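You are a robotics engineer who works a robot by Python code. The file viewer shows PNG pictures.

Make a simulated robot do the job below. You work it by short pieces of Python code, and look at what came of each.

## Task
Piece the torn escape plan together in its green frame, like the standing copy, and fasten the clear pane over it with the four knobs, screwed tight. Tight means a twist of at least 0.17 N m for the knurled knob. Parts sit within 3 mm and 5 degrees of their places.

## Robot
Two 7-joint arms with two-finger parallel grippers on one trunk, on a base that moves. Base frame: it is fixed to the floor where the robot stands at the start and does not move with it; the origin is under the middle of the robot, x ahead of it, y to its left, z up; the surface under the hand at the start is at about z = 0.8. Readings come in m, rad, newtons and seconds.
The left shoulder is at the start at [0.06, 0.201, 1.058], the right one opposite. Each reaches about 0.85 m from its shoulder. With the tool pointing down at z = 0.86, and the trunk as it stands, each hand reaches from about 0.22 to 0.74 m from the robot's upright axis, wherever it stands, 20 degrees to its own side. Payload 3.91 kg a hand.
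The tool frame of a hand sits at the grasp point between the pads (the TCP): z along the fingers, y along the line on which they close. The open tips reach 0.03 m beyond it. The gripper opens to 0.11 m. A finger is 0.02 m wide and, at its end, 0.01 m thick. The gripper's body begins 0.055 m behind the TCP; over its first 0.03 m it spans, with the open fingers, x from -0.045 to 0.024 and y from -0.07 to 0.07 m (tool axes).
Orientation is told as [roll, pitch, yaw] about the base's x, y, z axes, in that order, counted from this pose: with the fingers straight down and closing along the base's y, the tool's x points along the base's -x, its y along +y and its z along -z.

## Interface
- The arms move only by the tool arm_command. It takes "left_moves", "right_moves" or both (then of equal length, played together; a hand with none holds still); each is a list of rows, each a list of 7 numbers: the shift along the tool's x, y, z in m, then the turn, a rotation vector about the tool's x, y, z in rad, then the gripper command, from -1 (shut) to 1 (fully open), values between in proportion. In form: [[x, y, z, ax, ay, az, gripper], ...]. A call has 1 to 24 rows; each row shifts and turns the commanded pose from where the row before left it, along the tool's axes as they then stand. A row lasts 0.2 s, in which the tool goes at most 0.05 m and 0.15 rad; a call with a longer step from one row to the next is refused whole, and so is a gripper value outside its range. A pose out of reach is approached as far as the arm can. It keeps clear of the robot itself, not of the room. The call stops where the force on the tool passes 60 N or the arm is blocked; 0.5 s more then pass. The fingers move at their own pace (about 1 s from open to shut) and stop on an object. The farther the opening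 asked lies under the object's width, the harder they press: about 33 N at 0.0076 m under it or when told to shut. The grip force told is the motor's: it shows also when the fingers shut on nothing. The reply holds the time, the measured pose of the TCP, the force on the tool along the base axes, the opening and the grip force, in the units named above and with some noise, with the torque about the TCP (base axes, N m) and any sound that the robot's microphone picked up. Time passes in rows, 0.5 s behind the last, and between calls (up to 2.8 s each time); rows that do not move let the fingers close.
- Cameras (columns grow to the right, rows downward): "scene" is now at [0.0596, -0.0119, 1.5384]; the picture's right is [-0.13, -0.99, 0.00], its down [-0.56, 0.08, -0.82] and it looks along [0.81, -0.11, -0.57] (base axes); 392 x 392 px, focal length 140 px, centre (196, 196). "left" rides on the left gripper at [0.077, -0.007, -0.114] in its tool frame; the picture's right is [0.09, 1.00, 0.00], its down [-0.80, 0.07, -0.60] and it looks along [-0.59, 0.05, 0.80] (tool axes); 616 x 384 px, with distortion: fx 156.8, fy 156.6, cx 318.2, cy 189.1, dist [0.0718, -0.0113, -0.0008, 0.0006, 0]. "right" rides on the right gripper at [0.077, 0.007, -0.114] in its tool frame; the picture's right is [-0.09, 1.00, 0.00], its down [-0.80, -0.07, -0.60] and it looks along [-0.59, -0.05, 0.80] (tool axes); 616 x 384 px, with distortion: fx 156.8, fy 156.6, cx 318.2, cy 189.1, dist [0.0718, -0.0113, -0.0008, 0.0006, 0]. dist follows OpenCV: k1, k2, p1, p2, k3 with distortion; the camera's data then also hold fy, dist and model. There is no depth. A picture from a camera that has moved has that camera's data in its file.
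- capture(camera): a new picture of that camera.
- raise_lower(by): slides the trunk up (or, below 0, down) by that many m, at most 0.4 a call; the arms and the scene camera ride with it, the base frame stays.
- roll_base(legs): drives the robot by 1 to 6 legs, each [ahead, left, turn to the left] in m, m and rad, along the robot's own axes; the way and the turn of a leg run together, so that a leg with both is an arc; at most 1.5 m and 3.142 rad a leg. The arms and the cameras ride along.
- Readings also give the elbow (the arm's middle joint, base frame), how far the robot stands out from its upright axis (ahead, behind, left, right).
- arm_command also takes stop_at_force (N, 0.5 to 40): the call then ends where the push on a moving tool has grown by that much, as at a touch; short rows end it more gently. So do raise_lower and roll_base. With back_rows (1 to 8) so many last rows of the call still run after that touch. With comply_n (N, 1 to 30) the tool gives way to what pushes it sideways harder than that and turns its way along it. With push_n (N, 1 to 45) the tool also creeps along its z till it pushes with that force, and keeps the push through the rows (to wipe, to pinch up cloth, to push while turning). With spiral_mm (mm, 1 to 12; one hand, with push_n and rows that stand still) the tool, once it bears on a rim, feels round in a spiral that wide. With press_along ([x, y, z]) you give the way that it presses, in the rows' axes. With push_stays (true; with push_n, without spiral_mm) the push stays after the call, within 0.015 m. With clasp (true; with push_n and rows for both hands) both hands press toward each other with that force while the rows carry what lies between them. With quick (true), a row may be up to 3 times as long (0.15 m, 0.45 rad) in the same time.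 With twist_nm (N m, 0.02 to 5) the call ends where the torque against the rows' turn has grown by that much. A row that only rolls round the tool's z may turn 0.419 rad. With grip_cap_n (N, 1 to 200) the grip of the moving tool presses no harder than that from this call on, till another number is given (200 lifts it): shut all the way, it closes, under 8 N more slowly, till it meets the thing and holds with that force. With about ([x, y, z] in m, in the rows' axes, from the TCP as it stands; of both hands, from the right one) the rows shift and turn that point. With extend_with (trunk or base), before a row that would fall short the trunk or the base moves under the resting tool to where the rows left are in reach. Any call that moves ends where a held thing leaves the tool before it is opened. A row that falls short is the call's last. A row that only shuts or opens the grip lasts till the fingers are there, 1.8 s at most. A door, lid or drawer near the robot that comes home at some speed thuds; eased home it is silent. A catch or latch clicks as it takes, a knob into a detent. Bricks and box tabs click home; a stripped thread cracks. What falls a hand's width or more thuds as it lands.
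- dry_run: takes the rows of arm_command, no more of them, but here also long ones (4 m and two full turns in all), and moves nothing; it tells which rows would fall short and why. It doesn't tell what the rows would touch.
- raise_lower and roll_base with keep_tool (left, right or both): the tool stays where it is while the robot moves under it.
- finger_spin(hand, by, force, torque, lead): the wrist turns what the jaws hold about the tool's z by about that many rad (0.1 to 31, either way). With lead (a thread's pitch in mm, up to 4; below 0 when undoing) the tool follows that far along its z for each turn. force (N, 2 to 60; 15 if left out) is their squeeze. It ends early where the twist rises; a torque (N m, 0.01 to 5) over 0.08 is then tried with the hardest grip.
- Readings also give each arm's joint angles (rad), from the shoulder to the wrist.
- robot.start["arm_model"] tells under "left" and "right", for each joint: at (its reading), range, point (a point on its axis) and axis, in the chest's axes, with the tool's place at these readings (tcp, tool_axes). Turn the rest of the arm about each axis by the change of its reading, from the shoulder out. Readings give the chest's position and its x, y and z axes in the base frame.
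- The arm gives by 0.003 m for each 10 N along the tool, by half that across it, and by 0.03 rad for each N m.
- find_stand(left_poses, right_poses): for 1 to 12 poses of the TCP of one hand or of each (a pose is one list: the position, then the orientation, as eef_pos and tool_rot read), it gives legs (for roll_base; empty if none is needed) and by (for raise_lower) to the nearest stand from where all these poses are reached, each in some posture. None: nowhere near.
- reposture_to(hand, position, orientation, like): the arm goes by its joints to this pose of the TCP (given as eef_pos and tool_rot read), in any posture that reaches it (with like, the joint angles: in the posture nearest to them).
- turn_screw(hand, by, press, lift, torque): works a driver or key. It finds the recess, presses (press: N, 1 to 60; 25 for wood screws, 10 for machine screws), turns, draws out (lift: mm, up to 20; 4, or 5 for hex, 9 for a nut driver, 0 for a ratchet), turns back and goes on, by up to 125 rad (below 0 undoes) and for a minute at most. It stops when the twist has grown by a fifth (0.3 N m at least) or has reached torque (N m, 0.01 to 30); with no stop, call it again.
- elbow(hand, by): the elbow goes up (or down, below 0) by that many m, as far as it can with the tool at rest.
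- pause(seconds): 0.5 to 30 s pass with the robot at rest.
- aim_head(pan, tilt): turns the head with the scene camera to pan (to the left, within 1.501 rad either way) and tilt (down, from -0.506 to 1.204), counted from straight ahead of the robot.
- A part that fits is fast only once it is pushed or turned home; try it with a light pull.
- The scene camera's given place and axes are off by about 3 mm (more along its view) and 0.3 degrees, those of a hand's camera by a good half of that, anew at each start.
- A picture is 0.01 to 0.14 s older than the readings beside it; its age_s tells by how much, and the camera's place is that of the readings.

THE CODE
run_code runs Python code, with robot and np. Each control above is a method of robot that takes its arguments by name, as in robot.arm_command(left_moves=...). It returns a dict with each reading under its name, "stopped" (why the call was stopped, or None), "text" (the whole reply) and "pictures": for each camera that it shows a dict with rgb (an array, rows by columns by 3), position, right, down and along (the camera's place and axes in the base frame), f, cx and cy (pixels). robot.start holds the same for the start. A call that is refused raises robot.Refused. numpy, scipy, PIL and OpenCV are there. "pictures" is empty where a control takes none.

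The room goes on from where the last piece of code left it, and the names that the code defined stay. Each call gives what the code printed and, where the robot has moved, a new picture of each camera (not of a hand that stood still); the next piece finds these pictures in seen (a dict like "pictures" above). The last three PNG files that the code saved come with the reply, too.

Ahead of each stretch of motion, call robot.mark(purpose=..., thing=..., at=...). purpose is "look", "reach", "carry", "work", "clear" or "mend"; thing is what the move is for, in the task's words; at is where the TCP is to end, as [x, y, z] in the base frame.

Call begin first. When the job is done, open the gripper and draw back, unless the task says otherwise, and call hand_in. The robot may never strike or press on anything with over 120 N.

Request:
begin()

```text
The code runs in /workdir/runs/start0.
clock: 0.0
left_eef_pos: [0.4092, 0.3189, 1.066]
left_tool_rot: [0.001, 0.001, 0.001]
left_contact_force: [-0.3, -0.1, 0.4]
left_wrist_torque: [0.01, 0.0, 0.0]
left_grip_width: 0.11
left_gripper_force: 0.0
left_joint angles: [0.087, 0.152, -0.016, 1.724, -0.365, 1.248, 0.01]
left_elbow: [0.1123, 0.3204, 1.3728]
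right_eef_pos: [0.3938, -0.3946, 1.0868]
right_tool_rot: [0.0, 0.0, 0.0]
right_contact_force: [0.8, 0.2, 0.0]
right_wrist_torque: [-0.02, -0.01, 0.0]
right_grip_width: 0.1101
right_gripper_force: 0.1
right_joint angles: [0.295, 0.117, 0.002, 1.614, -0.346, 1.319, -0.223]
right_elbow: [0.0993, -0.3256, 1.3681]
trunk travel left (down, up): [-0.502, 0.088]
robot x, y, heading: [0.002, -0.0007, 0.0]
stands out: [0.453, 0.287, 0.387, 0.464]
chest position: [0.0009, -0.0002, 1.0568]
chest axes: [[1.0, 0.0, -0.0013], [0.0, 1.0, 0.0001], [0.0013, -0.0001, 1.0]]
head pan, tilt: [-0.133, 0.604]
at 0 s; pictures: scene, right, left
```

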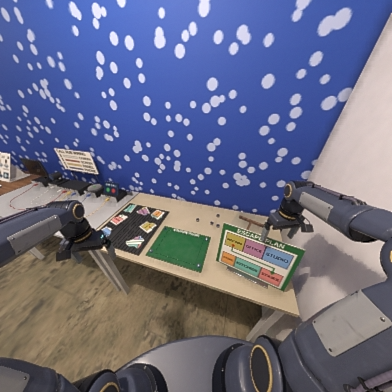

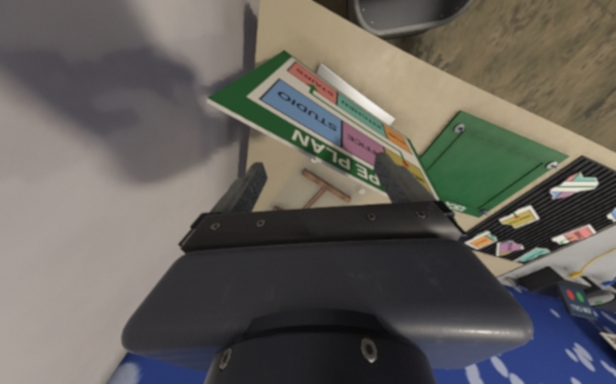

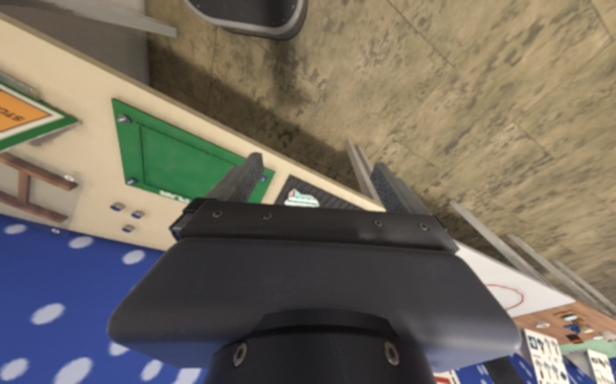

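```python
import cv2, PIL.Image as I
s=robot.start
for k,v in s.items():
    if k not in('pictures','text'): print(k,v)
for k,p in s['pictures'].items():
    print(k,{a:b for a,b in p.items() if a!='rgb'})
def up(p,name,box=None,k=3):
    im=p['rgb'] if isinstance(p,dict) else p
    if box: im=im[box[1]:box[3],box[0]:box[2]]
    I.fromarray(im).resize((int(im.shape[1]*k),int(im.shape[0]*k)),I.LANCZOS).save(name)
up(s['pictures']['scene'],'a.png',(90,180,320,320),6)
up(s['pictures']['right'],'b.png',(180,0,616,300),3)
up(s['pictures']['left'],'c.png',(0,0,400,280),3)
```

```text
stopped None
clock 0.0
left_eef_pos [0.4092, 0.3189, 1.066]
left_tool_rot [0.001, 0.001, 0.001]
left_contact_force [-0.3, -0.1, 0.4]
left_wrist_torque [0.01, 0.0, 0.0]
left_grip_width 0.11
left_gripper_force 0.0
left_joint angles [0.087, 0.152, -0.016, 1.724, -0.365, 1.248, 0.01]
left_elbow [0.1123, 0.3204, 1.3728]
right_eef_pos [0.3938, -0.3946, 1.0868]
right_tool_rot [0.0, 0.0, 0.0]
right_contact_force [0.8, 0.2, 0.0]
right_wrist_torque [-0.02, -0.01, 0.0]
right_grip_width 0.1101
right_gripper_force 0.1
right_joint angles [0.295, 0.117, 0.002, 1.614, -0.346, 1.319, -0.223]
right_elbow [0.0993, -0.3256, 1.3681]
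trunk travel left (down, up) [-0.502, 0.088]
robot x, y, heading [0.002, -0.0007, 0.0]
stands out [0.453, 0.287, 0.387, 0.464]
chest position [0.0009, -0.0002, 1.0568]
chest axes [[1.0, 0.0, -0.0013], [0.0, 1.0, 0.0001], [0.0013, -0.0001, 1.0]]
head pan, tilt [-0.133, 0.604]
arm_model {'left': {'at': [0.08814, 0.15097, -0.01623, 1.72473, -0.36512, 1.24878, 0.00977], 'range': [[-2.25147, 2.25147], [-1.46608, 2.05949], [-2.56563, 2.56563], [0.03491, 2.6529], [-2.86234, 2.86234], [-2.00713, 2.00713], [-3.00197, 3.00197]], 'point': [[0.0588, 0.1463, -0.1509], [0.0586, 0.2016, 0.0003], [0.0736, 0.2372, 0.094], [0.1088, 0.3204, 0.3127], [0.2036, 0.3195, 0.2813], [0.4049, 0.3175, 0.2144], [0.405, 0.3175, 0.1444]], 'axis': [[-0.0013, 0.343, 0.9393], [-0.0875, 0.9357, -0.3418], [-0.1486, -0.3516, -0.9243], [-0.1034, 0.9351, -0.339], [-0.9491, 0.0092, 0.3149], [0.0097, 1.0, -0.0001], [-0.0017, 0.0001, 1.0]], 'slides': [False, False, False, False, False, False, False], 'tcp': [0.4053, 0.3175, 0.0094], 'tool_axes': [[-1.0, -0.0001, -0.0017], [-0.0001, 1.0, -0.0001], [0.0017, -0.0001, -1.0]]}, 'right': {'at': [0.29548, 0.11746, 0.00105, 1.6146, -0.34575, 1.31877, -0.22288], 'range': [[-2.25147, 2.25147], [-1.46608, 2.05949], [-2.56563, 2.56563], [0.03491, 2.6529], [-2.86234, 2.86234], [-2.00713, 2.00713], [-3.00197, 3.00197]], 'point': [[0.0588, -0.1461, -0.1509], [0.0586, -0.2013, 0.0003], [0.0698, -0.239, 0.0938], [0.096, -0.3272, 0.3118], [0.1904, -0.3485, 0.287], [0.3908, -0.3939, 0.2345], [0.391, -0.394, 0.1645]], 'axis': [[0.0013, 0.3428, -0.9394], [0.2908, 0.8987, 0.3283], [0.1108, -0.3725, 0.9214], [0.2898, 0.8989, 0.3285], [0.9449, -0.2141, -0.2477], [0.221, 0.9753, 0.0002], [0.0017, -0.0002, -1.0]], 'slides': [False, False, False, False, False, False, False], 'tcp': [0.3912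, -0.394, 0.0295], 'tool_axes': [[-1.0, 0.0, -0.0017], [0.0, 1.0, -0.0002], [0.0017, -0.0002, -1.0]]}}
scene {'position': array([ 0.0596, -0.0119,  1.5384]), 'right': array([-0.1328, -0.9911,  0.    ]), 'down': array([-0.5642,  0.0756, -0.8222]), 'along': array([ 0.8149, -0.1092, -0.5692]), 'f': 140.5, 'cx': 196.0, 'cy': 196.0, 'age_s': 0.021}
right {'position': array([ 0.3175, -0.3886,  1.2004]), 'right': array([0.0866, 0.9962, 0.001 ]), 'down': array([ 0.802 , -0.0703,  0.5932]), 'along': array([ 0.591 , -0.0506, -0.8051]), 'f': 156.8, 'cx': 318.2, 'cy': 189.1, 'fy': 156.6, 'dist': array([ 0.0718, -0.0113, -0.0008,  0.0006,  0.    ]), 'model': 'radial', 'age_s': 0.045}
left {'position': array([0.3313, 0.311 , 1.18  ]), 'right': array([-8.97e-02,  9.96e-01, -3.00e-04]), 'down': array([0.8015, 0.0723, 0.5936]), 'along': array([ 0.5912,  0.0531, -0.8048]), 'f': 156.8, 'cx': 318.2, 'cy': 189.1, 'fy': 156.6, 'dist': array([ 0.0718, -0.0113, -0.0008,  0.0006,  0.    ]), 'model': 'radial', 'age_s': 0.023}
at 0 s; pictures: a.png, b.png, c.png
```

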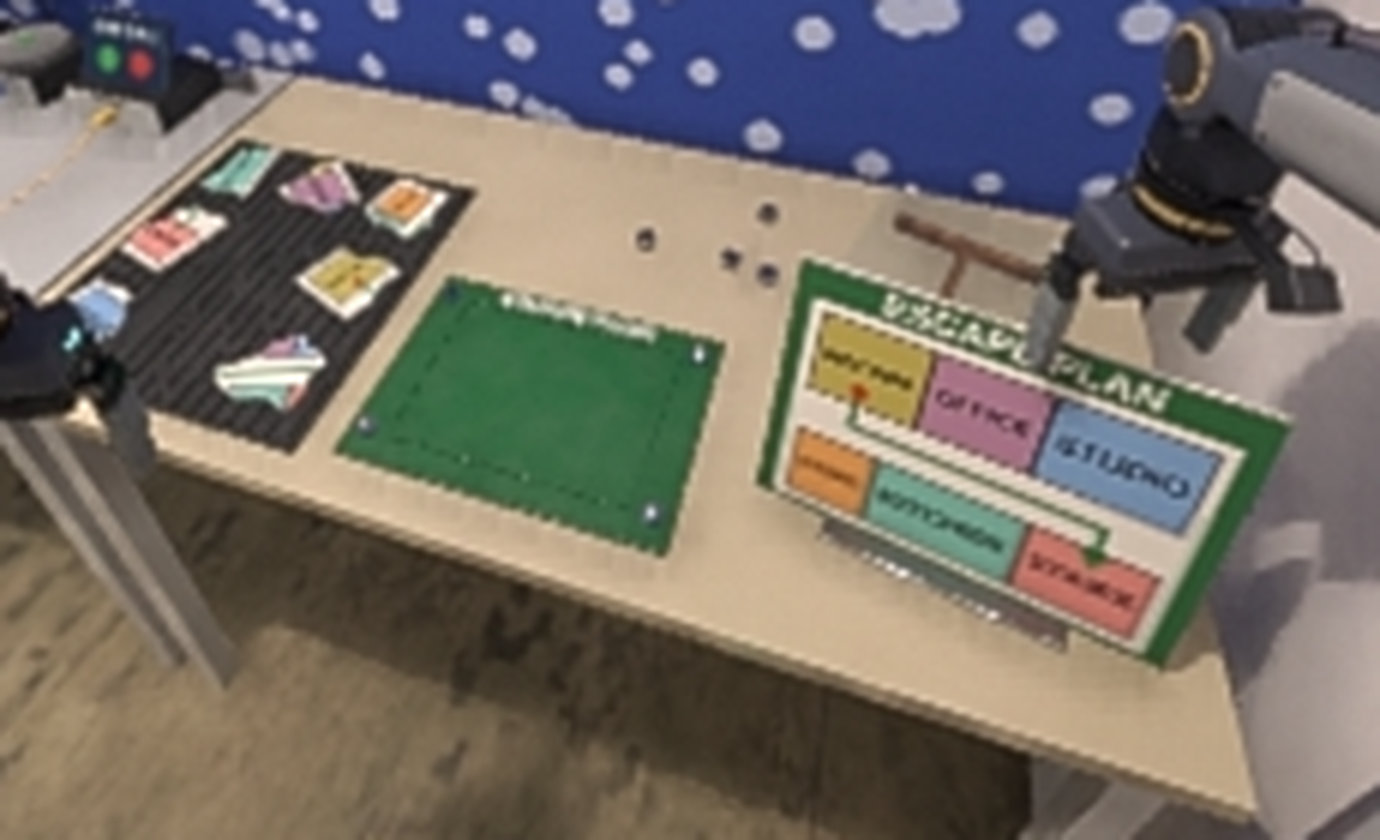

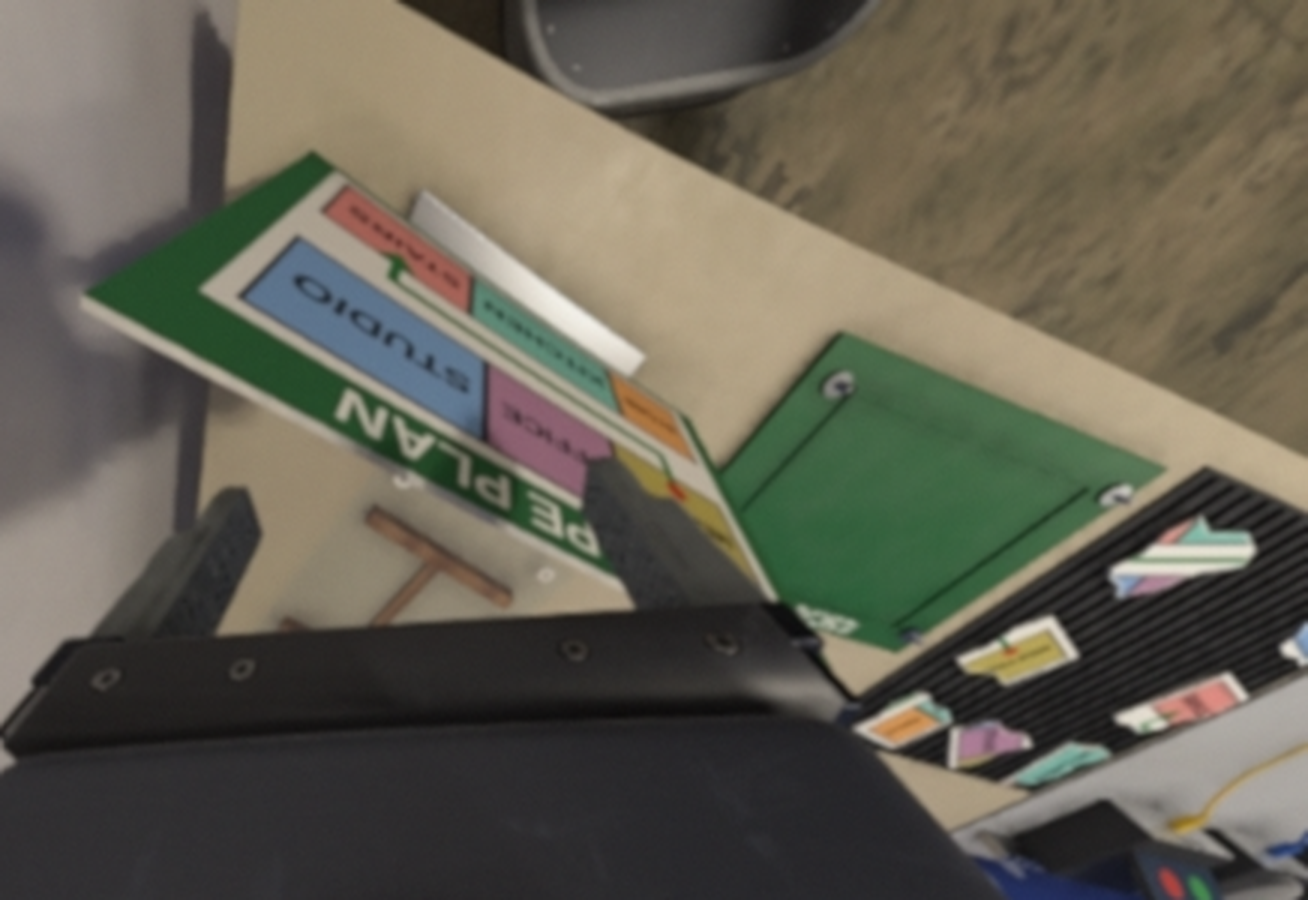

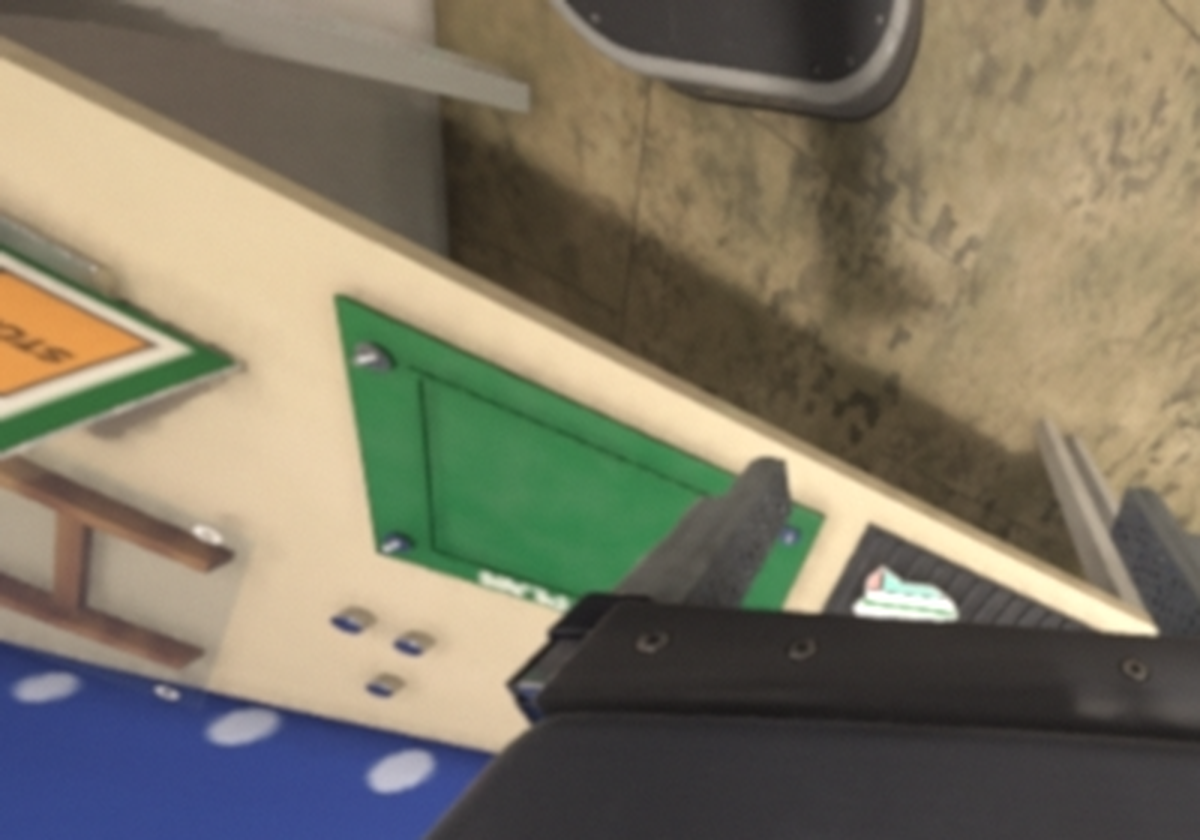

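```python
import time
from scipy.spatial.transform import Rotation as Rot
def camR(p): return np.array([p['right'],p['down'],p['along']],float)
def proj(p,P):
    P=np.asarray(P,float); c=(P-np.array(p['position']))@camR(p).T
    z=c[...,2]; x=c[...,0]/z; y=c[...,1]/z
    if 'dist' in p:
        k1,k2,p1,p2,k3=p['dist']; r2=x*x+y*y
        bad=r2>5.0
        f=1+k1*r2+k2*r2*r2
        x,y=x*f+2*p1*x*y+p2*(r2+2*x*x), y*f+p1*(r2+2*y*y)+2*p2*x*y
        x=np.where(bad,1e3,x)
    x=np.where(z<=0,1e3,x)
    return np.stack([p['cx']+p['f']*x,p['cy']+p.get('fy',p['f'])*y],-1)
def ray(p,uv):
    uv=np.asarray(uv,float)
    xd=(uv[...,0]-p['cx'])/p['f']; yd=(uv[...,1]-p['cy'])/p.get('fy',p['f'])
    x,y=xd.copy(),yd.copy()
    if 'dist' in p:
        k1,k2,p1,p2,k3=p['dist']
        for _ in range(40):
            r2=x*x+y*y; f=1+k1*r2+k2*r2*r2
            x,y=(xd-2*p1*x*y-p2*(r2+2*x*x))/f,(yd-p1*(r2+2*y*y)-2*p2*x*y)/f
    d=np.stack([x,y,np.ones_like(x)],-1)@camR(p)
    return d/np.linalg.norm(d,axis=-1,keepdims=True)
def onz(p,uv,z):
    d=ray(p,uv); o=np.array(p['position'])
    return o+d*((z-o[2])/d[...,2])[...,None]
def tri(obs):
    A=np.zeros((3,3));b=np.zeros(3)
    for p,uv in obs:
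        d=ray(p,uv);M=np.eye(3)-np.outer(d,d);A+=M;b+=M@np.array(p['position'])
    X=np.linalg.solve(A,b)
    return X,[np.round(proj(p,X)-np.array(uv),2) for p,uv in obs]
def ortho(p,c,size,z,res=0.001,ang=0,interp=cv2.INTER_CUBIC):
    # picture up = direction ang, right = ang-90
    w,h=int(round(size[0]/res)),int(round(size[1]/res))
    u=(np.arange(w)-w/2)*res; v=(np.arange(h)-h/2)*res
    U,V=np.meshgrid(u,v)
    f=np.array([np.cos(ang),np.sin(ang)]); r=np.array([np.sin(ang),-np.cos(ang)])
    P=np.stack([c[0]+U*r[0]-V*f[0],c[1]+U*r[1]-V*f[1],np.full_like(U,z)],-1)
    m=proj(p,P).astype(np.float32)
    return cv2.remap(p['rgb'],m[...,0],m[...,1],interp)
S0=s['pictures']
sc,ri,le=S0['scene'],S0['right'],S0['left']
def A(x,y): return (90+(x+.5)/6-.5,180+(y+.5)/6-.5)
def B(x,y): return (180+(x+.5)/3-.5,(y+.5)/3-.5)
def C(x,y): return ((x+.5)/3-.5,(y+.5)/3-.5)
print('frame near right',tri([(sc,A(667,556)),(ri,B(840,332)),(le,C(337,295))]))
print('frame near left',tri([(sc,A(335,449)),(ri,B(1167,467)),(le,C(823,514))]))
print('mat near right',tri([(sc,A(292,451)),(ri,B(1207,467)),(le,C(870,524))]))
print('copy top right',tri([(sc,A(1293,424)),(ri,B(84,293))]))
print('copy bot left',tri([(sc,A(757,485)),(ri,B(688,413)),(le,C(237,362))]))
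for n,p in S0.items():
    I.fromarray(ortho(p,(0.65,0),(1.5,1.0),0.8,0.00125)).save(n+'.png')
```

```text
frame near right (array([ 0.42230456, -0.08571783,  0.80554923]), [array([0.12, 0.23]), array([0.11, 0.59]), array([ 0.08, -0.08])])
frame near left (array([0.55768517, 0.21083776, 0.80891534]), [array([-0.01,  0.76]), array([0.15, 0.4 ]), array([-0.1 ,  1.09])])
mat near right (array([0.56586063, 0.25235037, 0.80292557]), [array([0.11, 0.62]), array([0.33, 0.85]), array([0.12, 0.43])])
copy top right (array([ 0.3285459 , -0.47513368,  1.05538027]), [array([0.13, 0.02]), array([0.69, 0.29])])
copy bot left (array([ 0.47256757, -0.17704621,  0.80668311]), [array([0.08, 0.48]), array([-0.03,  1.48]), array([-0.47, -0.61])])
at 0 s; pictures: scene.png, right.png, left.png
```

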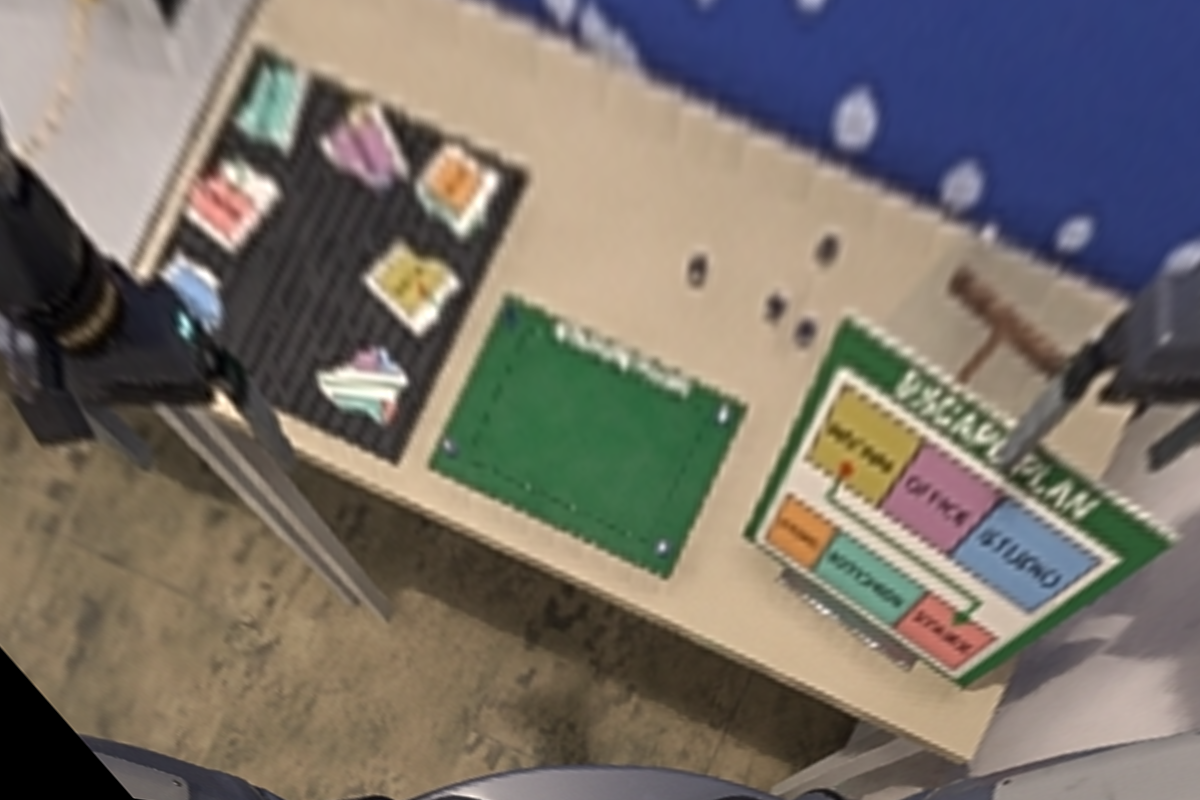

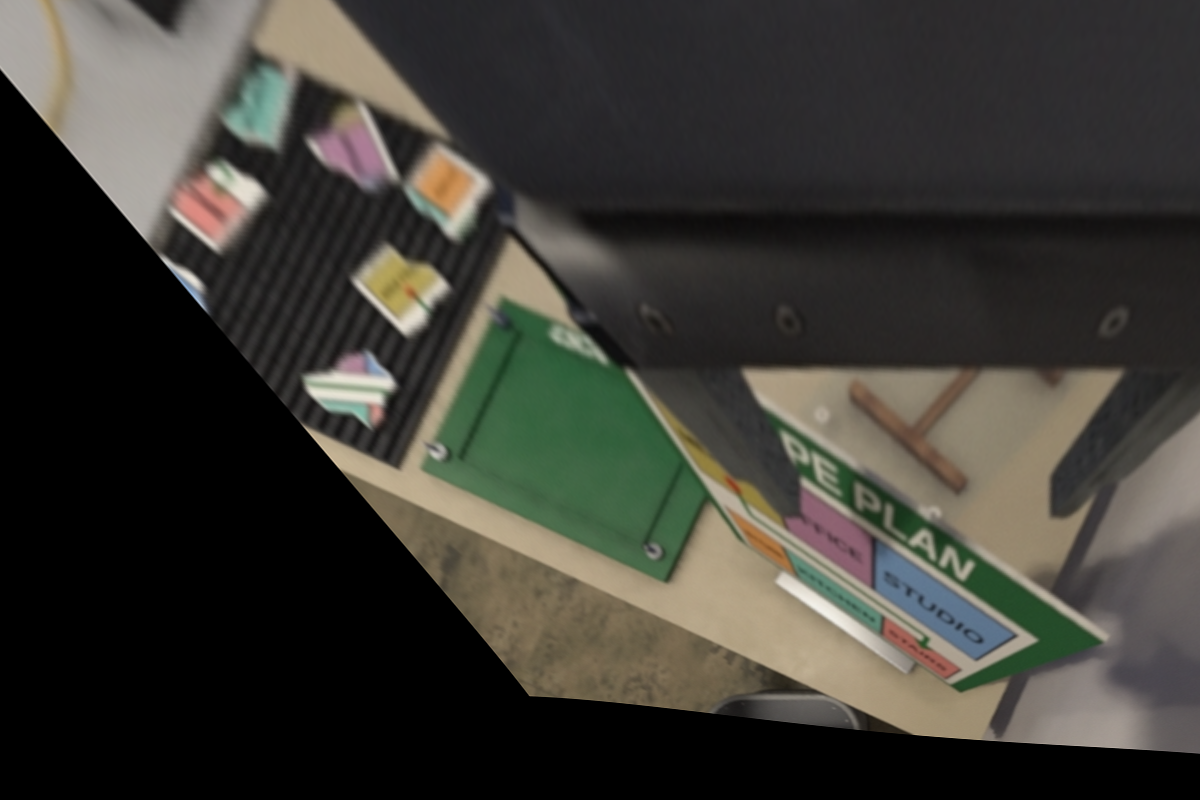

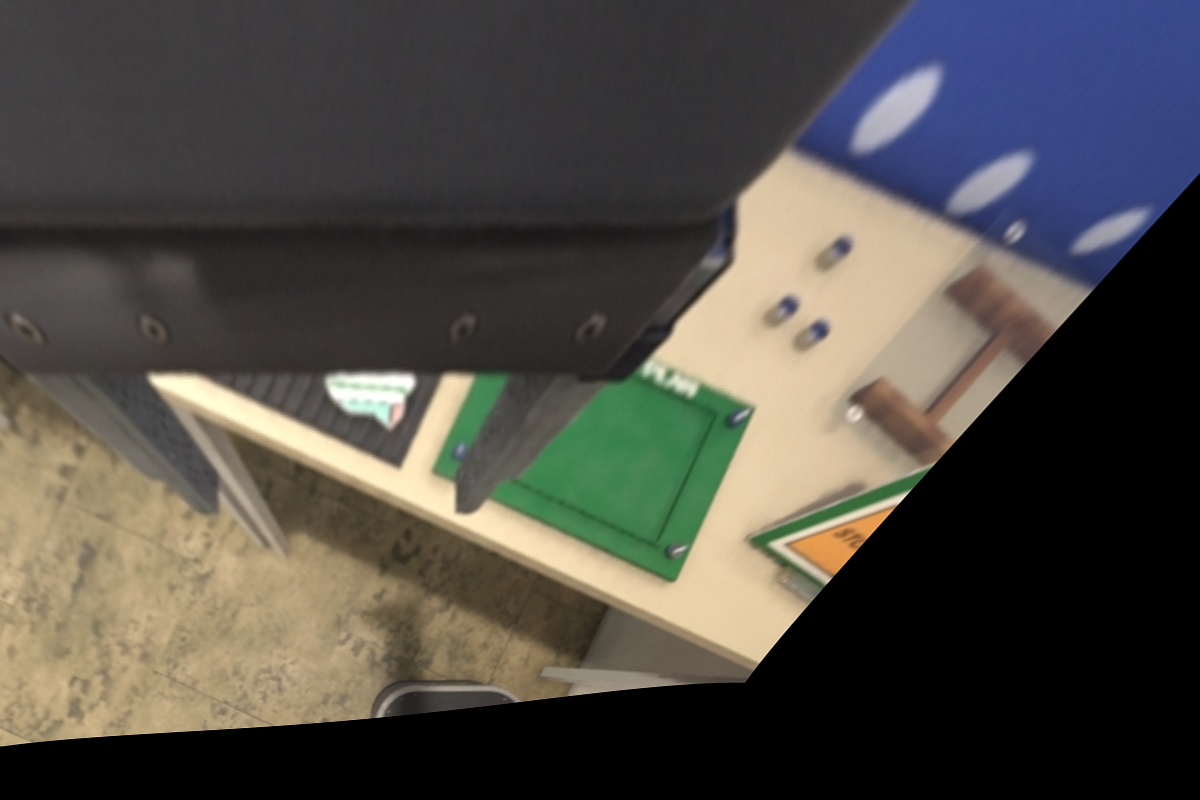

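```python
def cap(cam,n=8):
    ps=[]
    for i in range(n):
        r=robot.capture(camera=cam); ps.append(r['pictures'][cam])
    p=dict(ps[-1]); p['fl']=np.mean([q['rgb'].astype(np.float32) for q in ps],0)
    p['rgb']=np.clip(p['fl']+.5,0,255).astype(np.uint8)
    for k in('position','right','down','along'): p[k]=np.mean([q[k] for q in ps],0)
    p['rd']={k:v for k,v in r.items() if k not in('pictures',)}
    return p
t=time.time()
P0={c:cap(c,8) for c in('scene','right','left')}
print(time.time()-t, P0['right']['rd'])
up(P0['right'],'a.png',(250,130,410,220),8)
up(P0['left'],'b.png',(0,90,170,250),7)
up(P0['scene'],'c.png',(185,195,295,255),11)
```

```text
8.526977062225342 {'stopped': None, 'text': 'taken', 'taken': ''}
at 0 s; pictures: a.png, b.png, c.png
```

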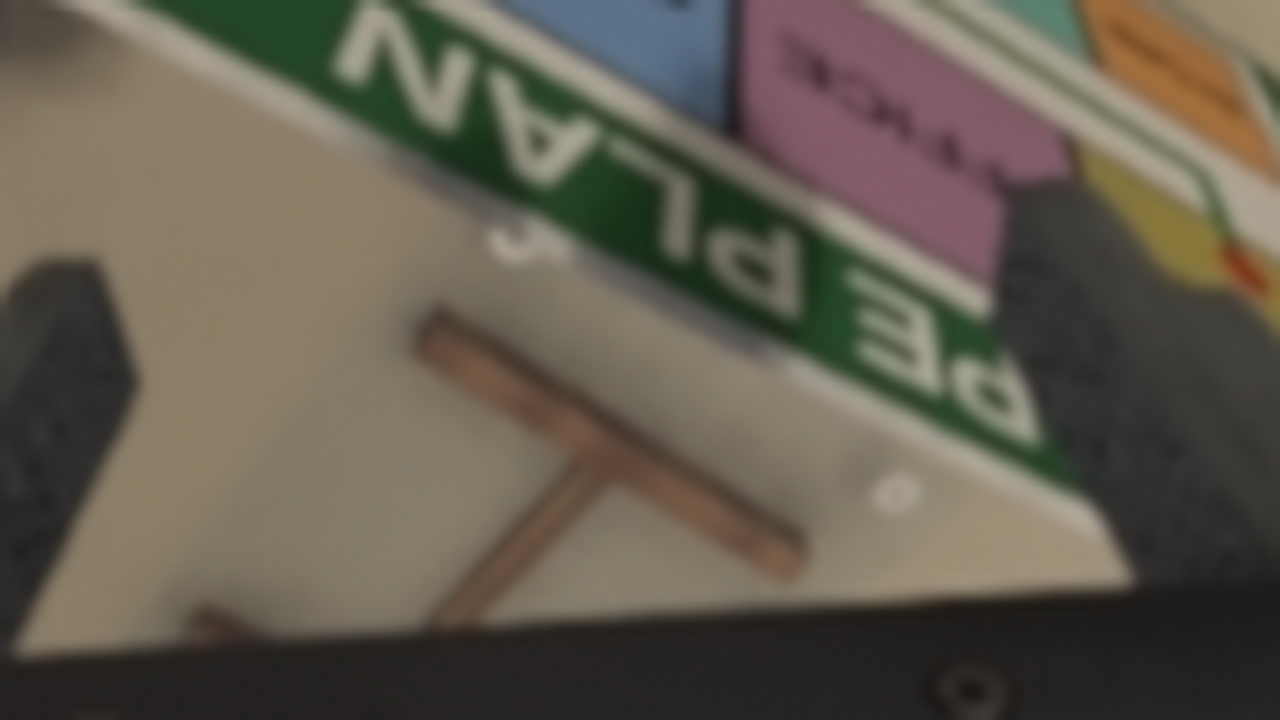

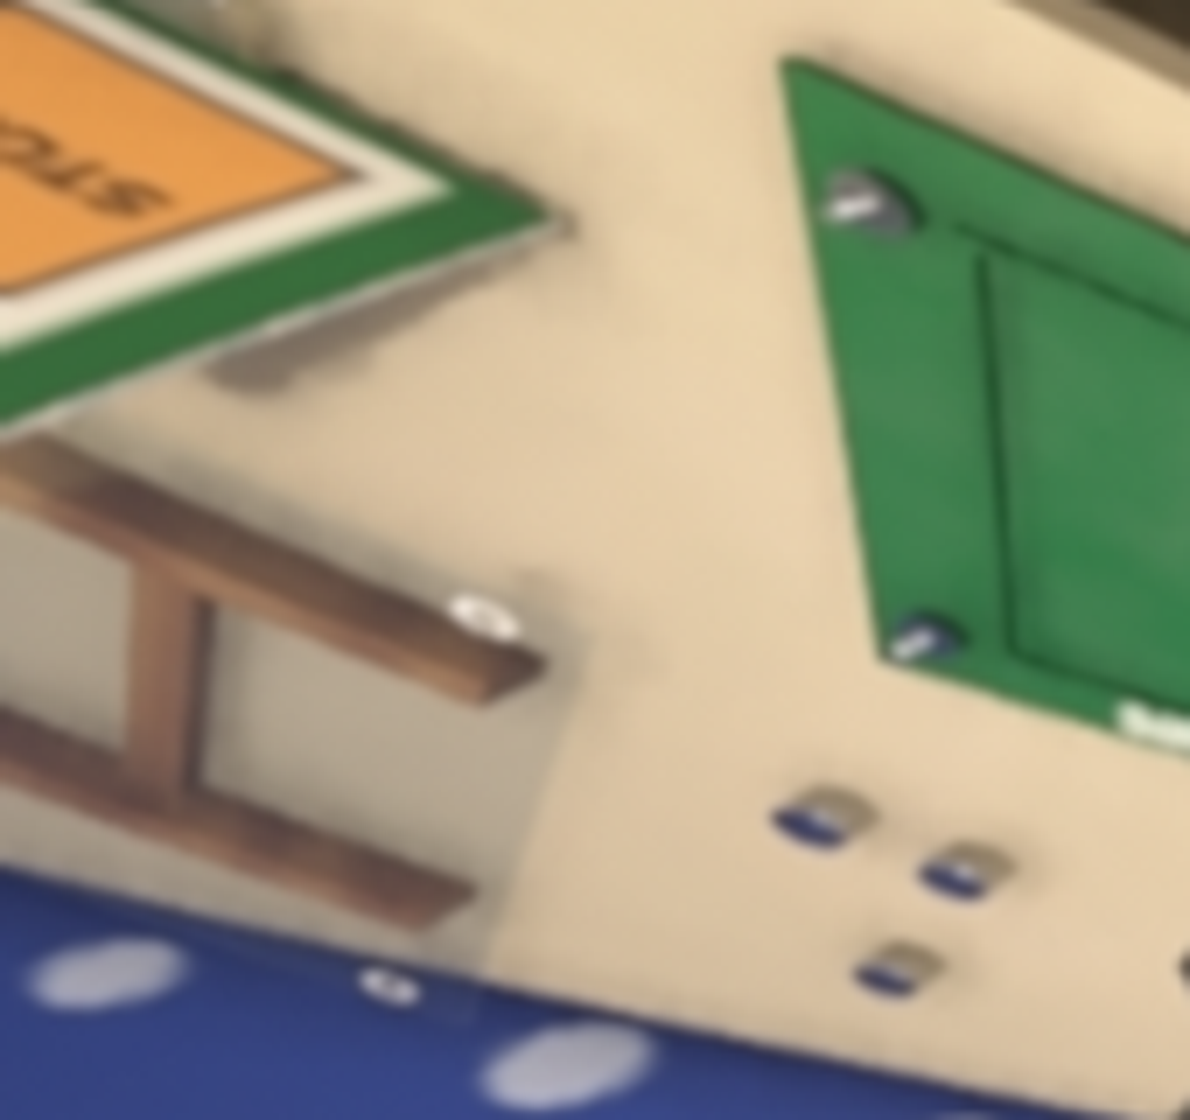

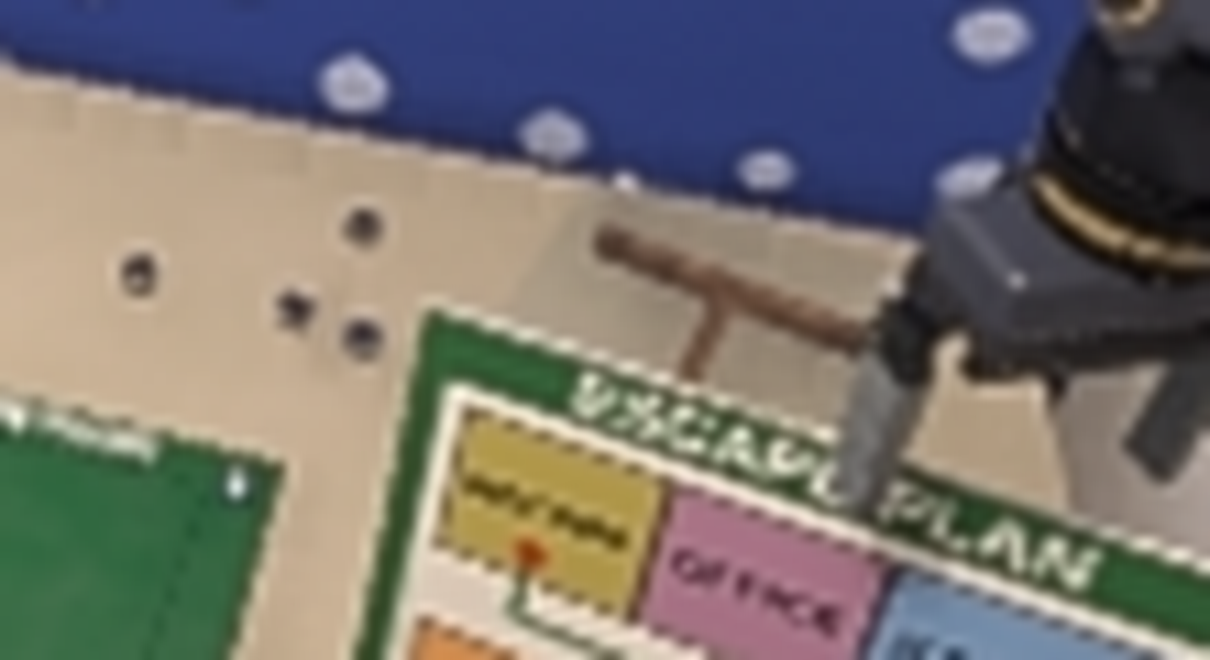

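```python
def Z(box,k): return lambda x,y:(box[0]+(x+.5)/k-.5,box[1]+(y+.5)/k-.5)
a_=Z((250,130),8);b_=Z((0,90),7);c_=Z((185,195),11)
TH=np.deg2rad(-24.6)
Fv=np.array([np.cos(TH),np.sin(TH),0]);Lv=np.array([-np.sin(TH),np.cos(TH),0])
def T(P): P=np.asarray(P,float); return np.stack([P@Fv,P@Lv,P[...,2]],-1)
def W(Q): Q=np.asarray(Q,float); return Q[...,0:1]*Fv+Q[...,1:2]*Lv+Q[...,2:3]*np.array([0,0,1.])
np.set_printoptions(precision=4,suppress=True)
sc,ri,le=P0['scene'],P0['right'],P0['left']
def tt(n,o):
    X,e=tri(o); print(n,X,T(X),e); return X
tt('ring near left',[(ri,a_(895,492)),(le,b_(484,617))])
tt('ring far left',[(sc,c_(625,182)),(le,b_(389,986))])
tt('rest near left top',[(ri,a_(800,562)),(le,b_(484,692))])
tt('rest far left top',[(sc,c_(603,237)),(le,b_(420,922))])
tt('knob1',[(sc,c_(362,338)),(le,b_(823,817))])
tt('knob2',[(sc,c_(294,311)),(le,b_(967,869))])
tt('knob3',[(sc,c_(362,226)),(le,b_(898,968))])
for z in(.85,.86): print(T(onz(ri,a_(512,240),z)),T(onz(ri,a_(895,492),z)))
print('knob4',T(onz(sc,c_(139,274),.808)))
print('table edge',T(onz(ri,B(400,0),.8)),T(onz(ri,B(1300,457),.8)),T(onz(le,C(0,55),.8)),T(onz(le,C(1100,620),.8)))
print('table far',T(onz(le,b_(0,865),.8)),T(onz(le,b_(1180,1120),.8)))
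print('table right',T(onz(ri,B(240,0),.8)),T(onz(ri,B(200,500),.8)))
print('base front',onz(ri,B(620,110),.2),onz(le,C(860,115),.2),tri([(ri,B(850,40)),(le,C(860,105))]))
# copy
TR=np.array([0.3285,-0.4751,1.0554]);BL=np.array([0.4726,-0.177,0.8067])
BR=tt('copy bot right',[(sc,A(1163,667)),(ri,B(314,150))])
ex=(BR-BL);ey=(TR-BR);print(np.linalg.norm(ex),np.linalg.norm(ey))
def plane(p,o,ex,ey,res=.0005):
    w=int(np.linalg.norm(ex)/res);h=int(np.linalg.norm(ey)/res)
    U,V=np.meshgrid(np.arange(w)/w,1-np.arange(h)/h)
    m=proj(p,o+U[...,None]*ex+V[...,None]*ey).astype(np.float32)
    return cv2.remap(p['rgb'],m[...,0],m[...,1],cv2.INTER_CUBIC)
I.fromarray(np.hstack([plane(sc,BL,ex,ey),plane(ri,BL,ex,ey)])).save('a.png')
I.fromarray(np.hstack([ortho(p,W([.61,.66,0]),(.45,.45),.81,.0006,TH) for p in(sc,ri)])).save('b.png')
```

```text
ring near left [ 0.6159 -0.2829  0.8206] [ 0.6778 -0.0009  0.8206] [array([0.01, 0.21]), array([ 0.01, -0.26])]
ring far left [ 0.8301 -0.469   0.8237] [ 0.95   -0.0809  0.8237] [array([0.07, 0.23]), array([-0.11,  0.62])]
rest near left top [ 0.6543 -0.3162  0.8151] [ 0.7265 -0.0151  0.8151] [array([0.05, 0.62]), array([ 0.12, -0.75])]
rest far left top [ 0.7912 -0.438   0.8151] [ 0.9017 -0.0689  0.8151] [array([-0.04, -0.14]), array([-0.  , -0.34])]
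knob1 [ 0.7241 -0.2529  0.8087] [0.7636 0.0715 0.8087] [array([0.06, 0.29]), array([-0.08,  0.7 ])]
knob2 [ 0.7533 -0.2154  0.8081] [0.7746 0.1177 0.8081] [array([0.07, 0.31]), array([-0.07,  0.73])]
knob3 [ 0.8247 -0.2798  0.8088] [0.8663 0.0889 0.8088] [array([0.1 , 0.37]), array([-0.09,  0.91])]
[ 0.6132 -0.1747  0.85  ] [ 0.6595 -0.0183  0.85  ]
[ 0.6085 -0.1761  0.86  ] [ 0.6536 -0.0241  0.86  ]
knob4 [0.7808 0.2251 0.808 ]
table edge [ 0.3732 -0.2574  0.8   ] [0.3785 0.5248 0.8   ] [ 0.374  -0.0467  0.8   ] [0.3981 0.7301 0.8   ]
table far [ 0.9741 -0.2324  0.8   ] [0.9619 0.1966 0.8   ]
table right [ 0.4028 -0.338   0.8   ] [ 0.721  -0.3398  0.8   ]
base front [ 0.2365 -0.0766  0.2   ] [0.2412 0.1617 0.2   ] (array([0.2263, 0.1735, 0.2772]), [array([-1.88,  5.08]), array([-0.22, -4.76])])
copy bot right [ 0.286  -0.4464  0.815 ] [ 0.4459 -0.2868  0.815 ] [array([0.01, 0.01]), array([0.03, 0.04])]
0.3278257757323088 0.24583329577360824
at 0 s; pictures: a.png, b.png
```

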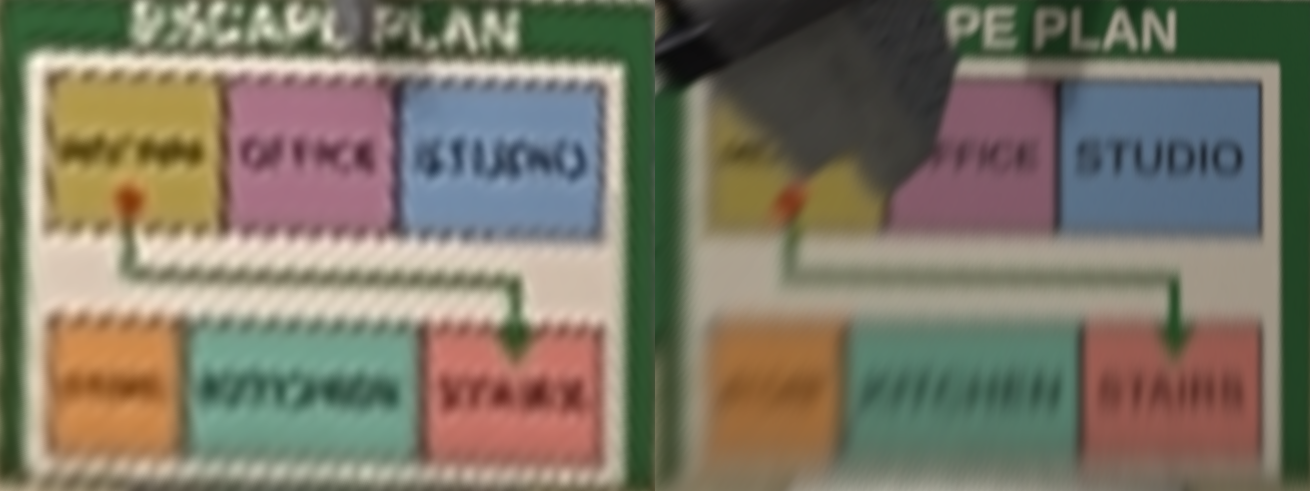

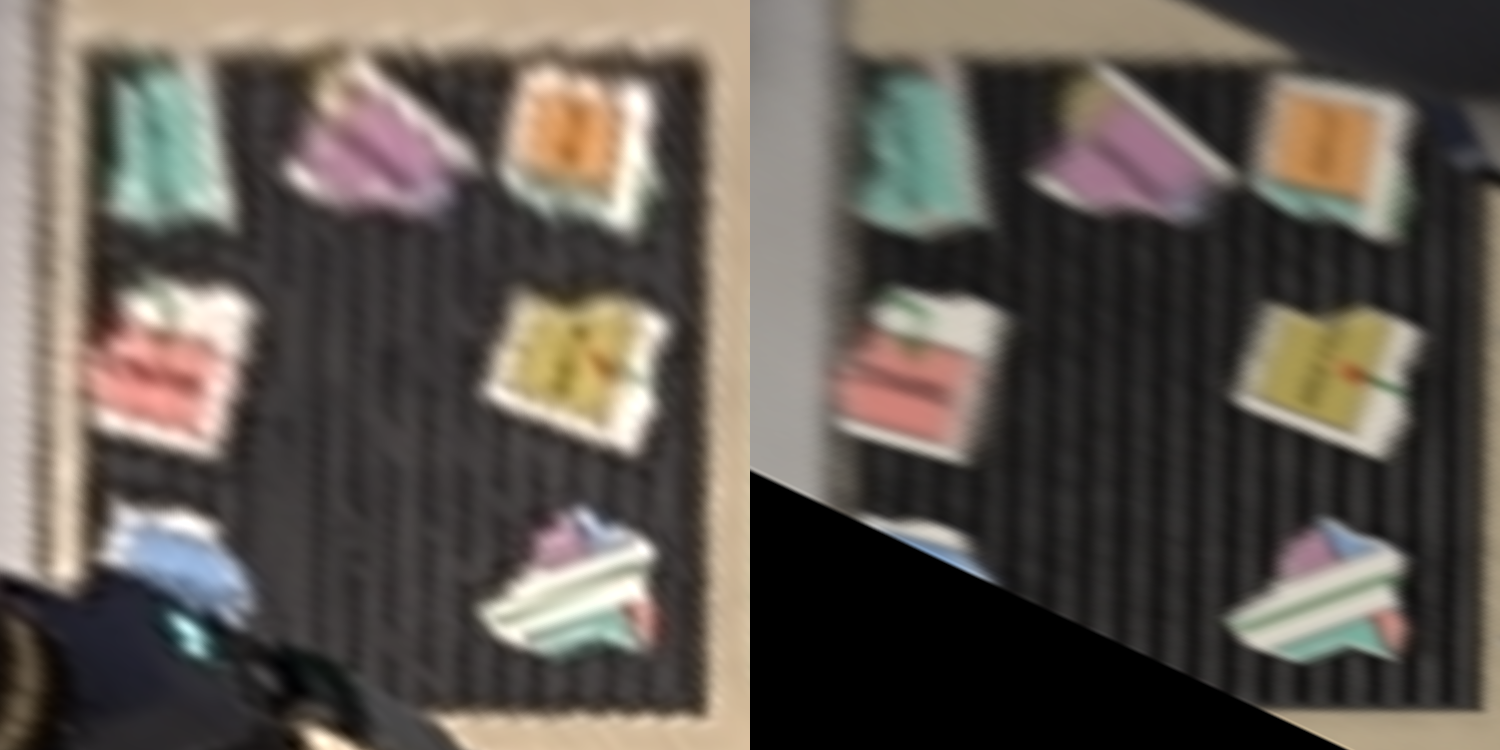

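```python
R0=np.diag([-1.,1,-1])
def Rm(rpy): return Rot.from_euler('xyz',rpy).as_matrix()@R0
def rpy(R): return Rot.from_matrix(R@R0.T).as_euler('xyz')
ST=dict(s); LOG=[]
def upd(r,show=True):
    for k,v in r.items():
        if k!='pictures': ST[k]=v
    LOG.append({k:v for k,v in r.items() if k!='pictures'})
    if show: print(r['text'])
    return r
def pose(h): return np.array(ST[h+'_eef_pos'],float),Rm(ST[h+'_tool_rot'])
robot.mark(purpose='reach',thing='torn escape plan',at=[0.394,-0.395,1.167])
r=upd(robot.arm_command(right_moves=[[0,0,-d,0,0,0,1] for d in(.02,.04,.02)]),False)
print(r['right_eef_pos'],r['stopped'])
robot.mark(purpose='reach',thing='torn escape plan',at=W([.52,.74,1.066]).tolist())
r=upd(robot.roll_base(legs=[[0.199,0.390,float(TH)]]))
print(T(list(r['robot x, y, heading'][:2])+[0]))
```

```text
[0.3933, -0.3944, 1.1649] None
clock: 4.7
left_eef_pos: [0.7787, 0.4558, 1.065]
left_tool_rot: [0.001, 0.003, -0.426]
left_contact_force: [0.0, 0.2, -0.5]
left_wrist_torque: [-0.02, 0.0, -0.03]
left_grip_width: 0.11
left_gripper_force: 0.1
left_joint angles: [0.087, 0.152, -0.016, 1.724, -0.365, 1.25, 0.01]
left_elbow: [0.5089, 0.5788, 1.3715]
right_eef_pos: [0.4714, -0.186, 1.165]
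right_tool_rot: [0.0, 0.001, -0.427]
right_contact_force: [-0.3, -0.4, -0.4]
right_wrist_torque: [-0.01, 0.01, 0.02]
right_grip_width: 0.1101
right_gripper_force: 0.1
right_joint angles: [0.246, 0.086, 0.031, 1.408, -0.344, 1.571, -0.229]
right_elbow: [0.2223, 0.0026, 1.3713]
trunk travel left (down, up): [-0.502, 0.088]
robot x, y, heading: [0.2792, 0.3357, -0.428]
stands out: [0.454, 0.287, 0.387, 0.464]
chest position: [0.2786, 0.3346, 1.0581]
chest axes: [[0.9109, -0.4126, -0.0015], [0.4126, 0.9109, 0.0], [0.0014, -0.0006, 1.0]]
head pan, tilt: [-0.133, 0.604]
[0.1141 0.4215 0.    ]
at 5 s; pictures: scene, right, left
```

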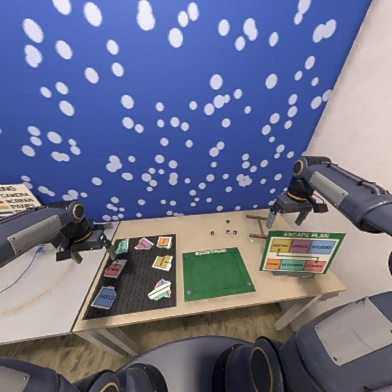

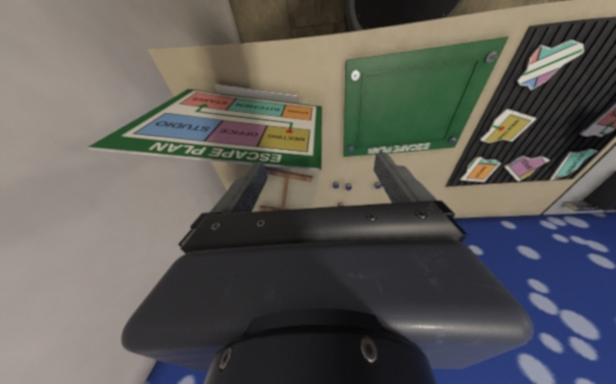

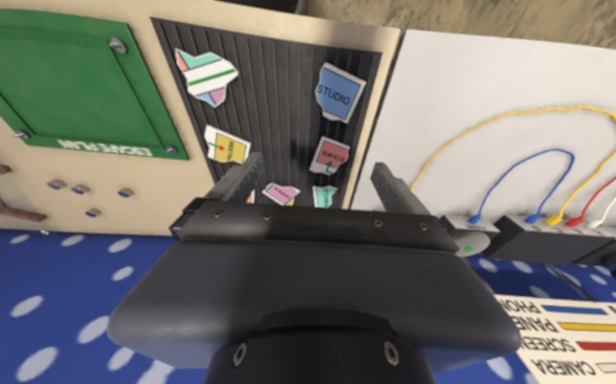

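```python
P1={c:cap(c,8) for c in('scene','right','left')}
def ot(p,c,size,z,res): return ortho(p,W([c[0],c[1],0]),size,z,res,TH)
I.fromarray(np.hstack([ot(P1[c],(.61,.66),(.45,.45),.812,.0006) for c in('left','right')])).save('a.png')
I.fromarray(np.hstack([ot(P1[c],(.535,.26),(.36,.28),.807,.0005) for c in('left','right')])).save('b.png')
up(P1['left'],'c.png',(90,10,400,215),5)
```

```text
at 5 s; pictures: a.png, b.png, c.png
```

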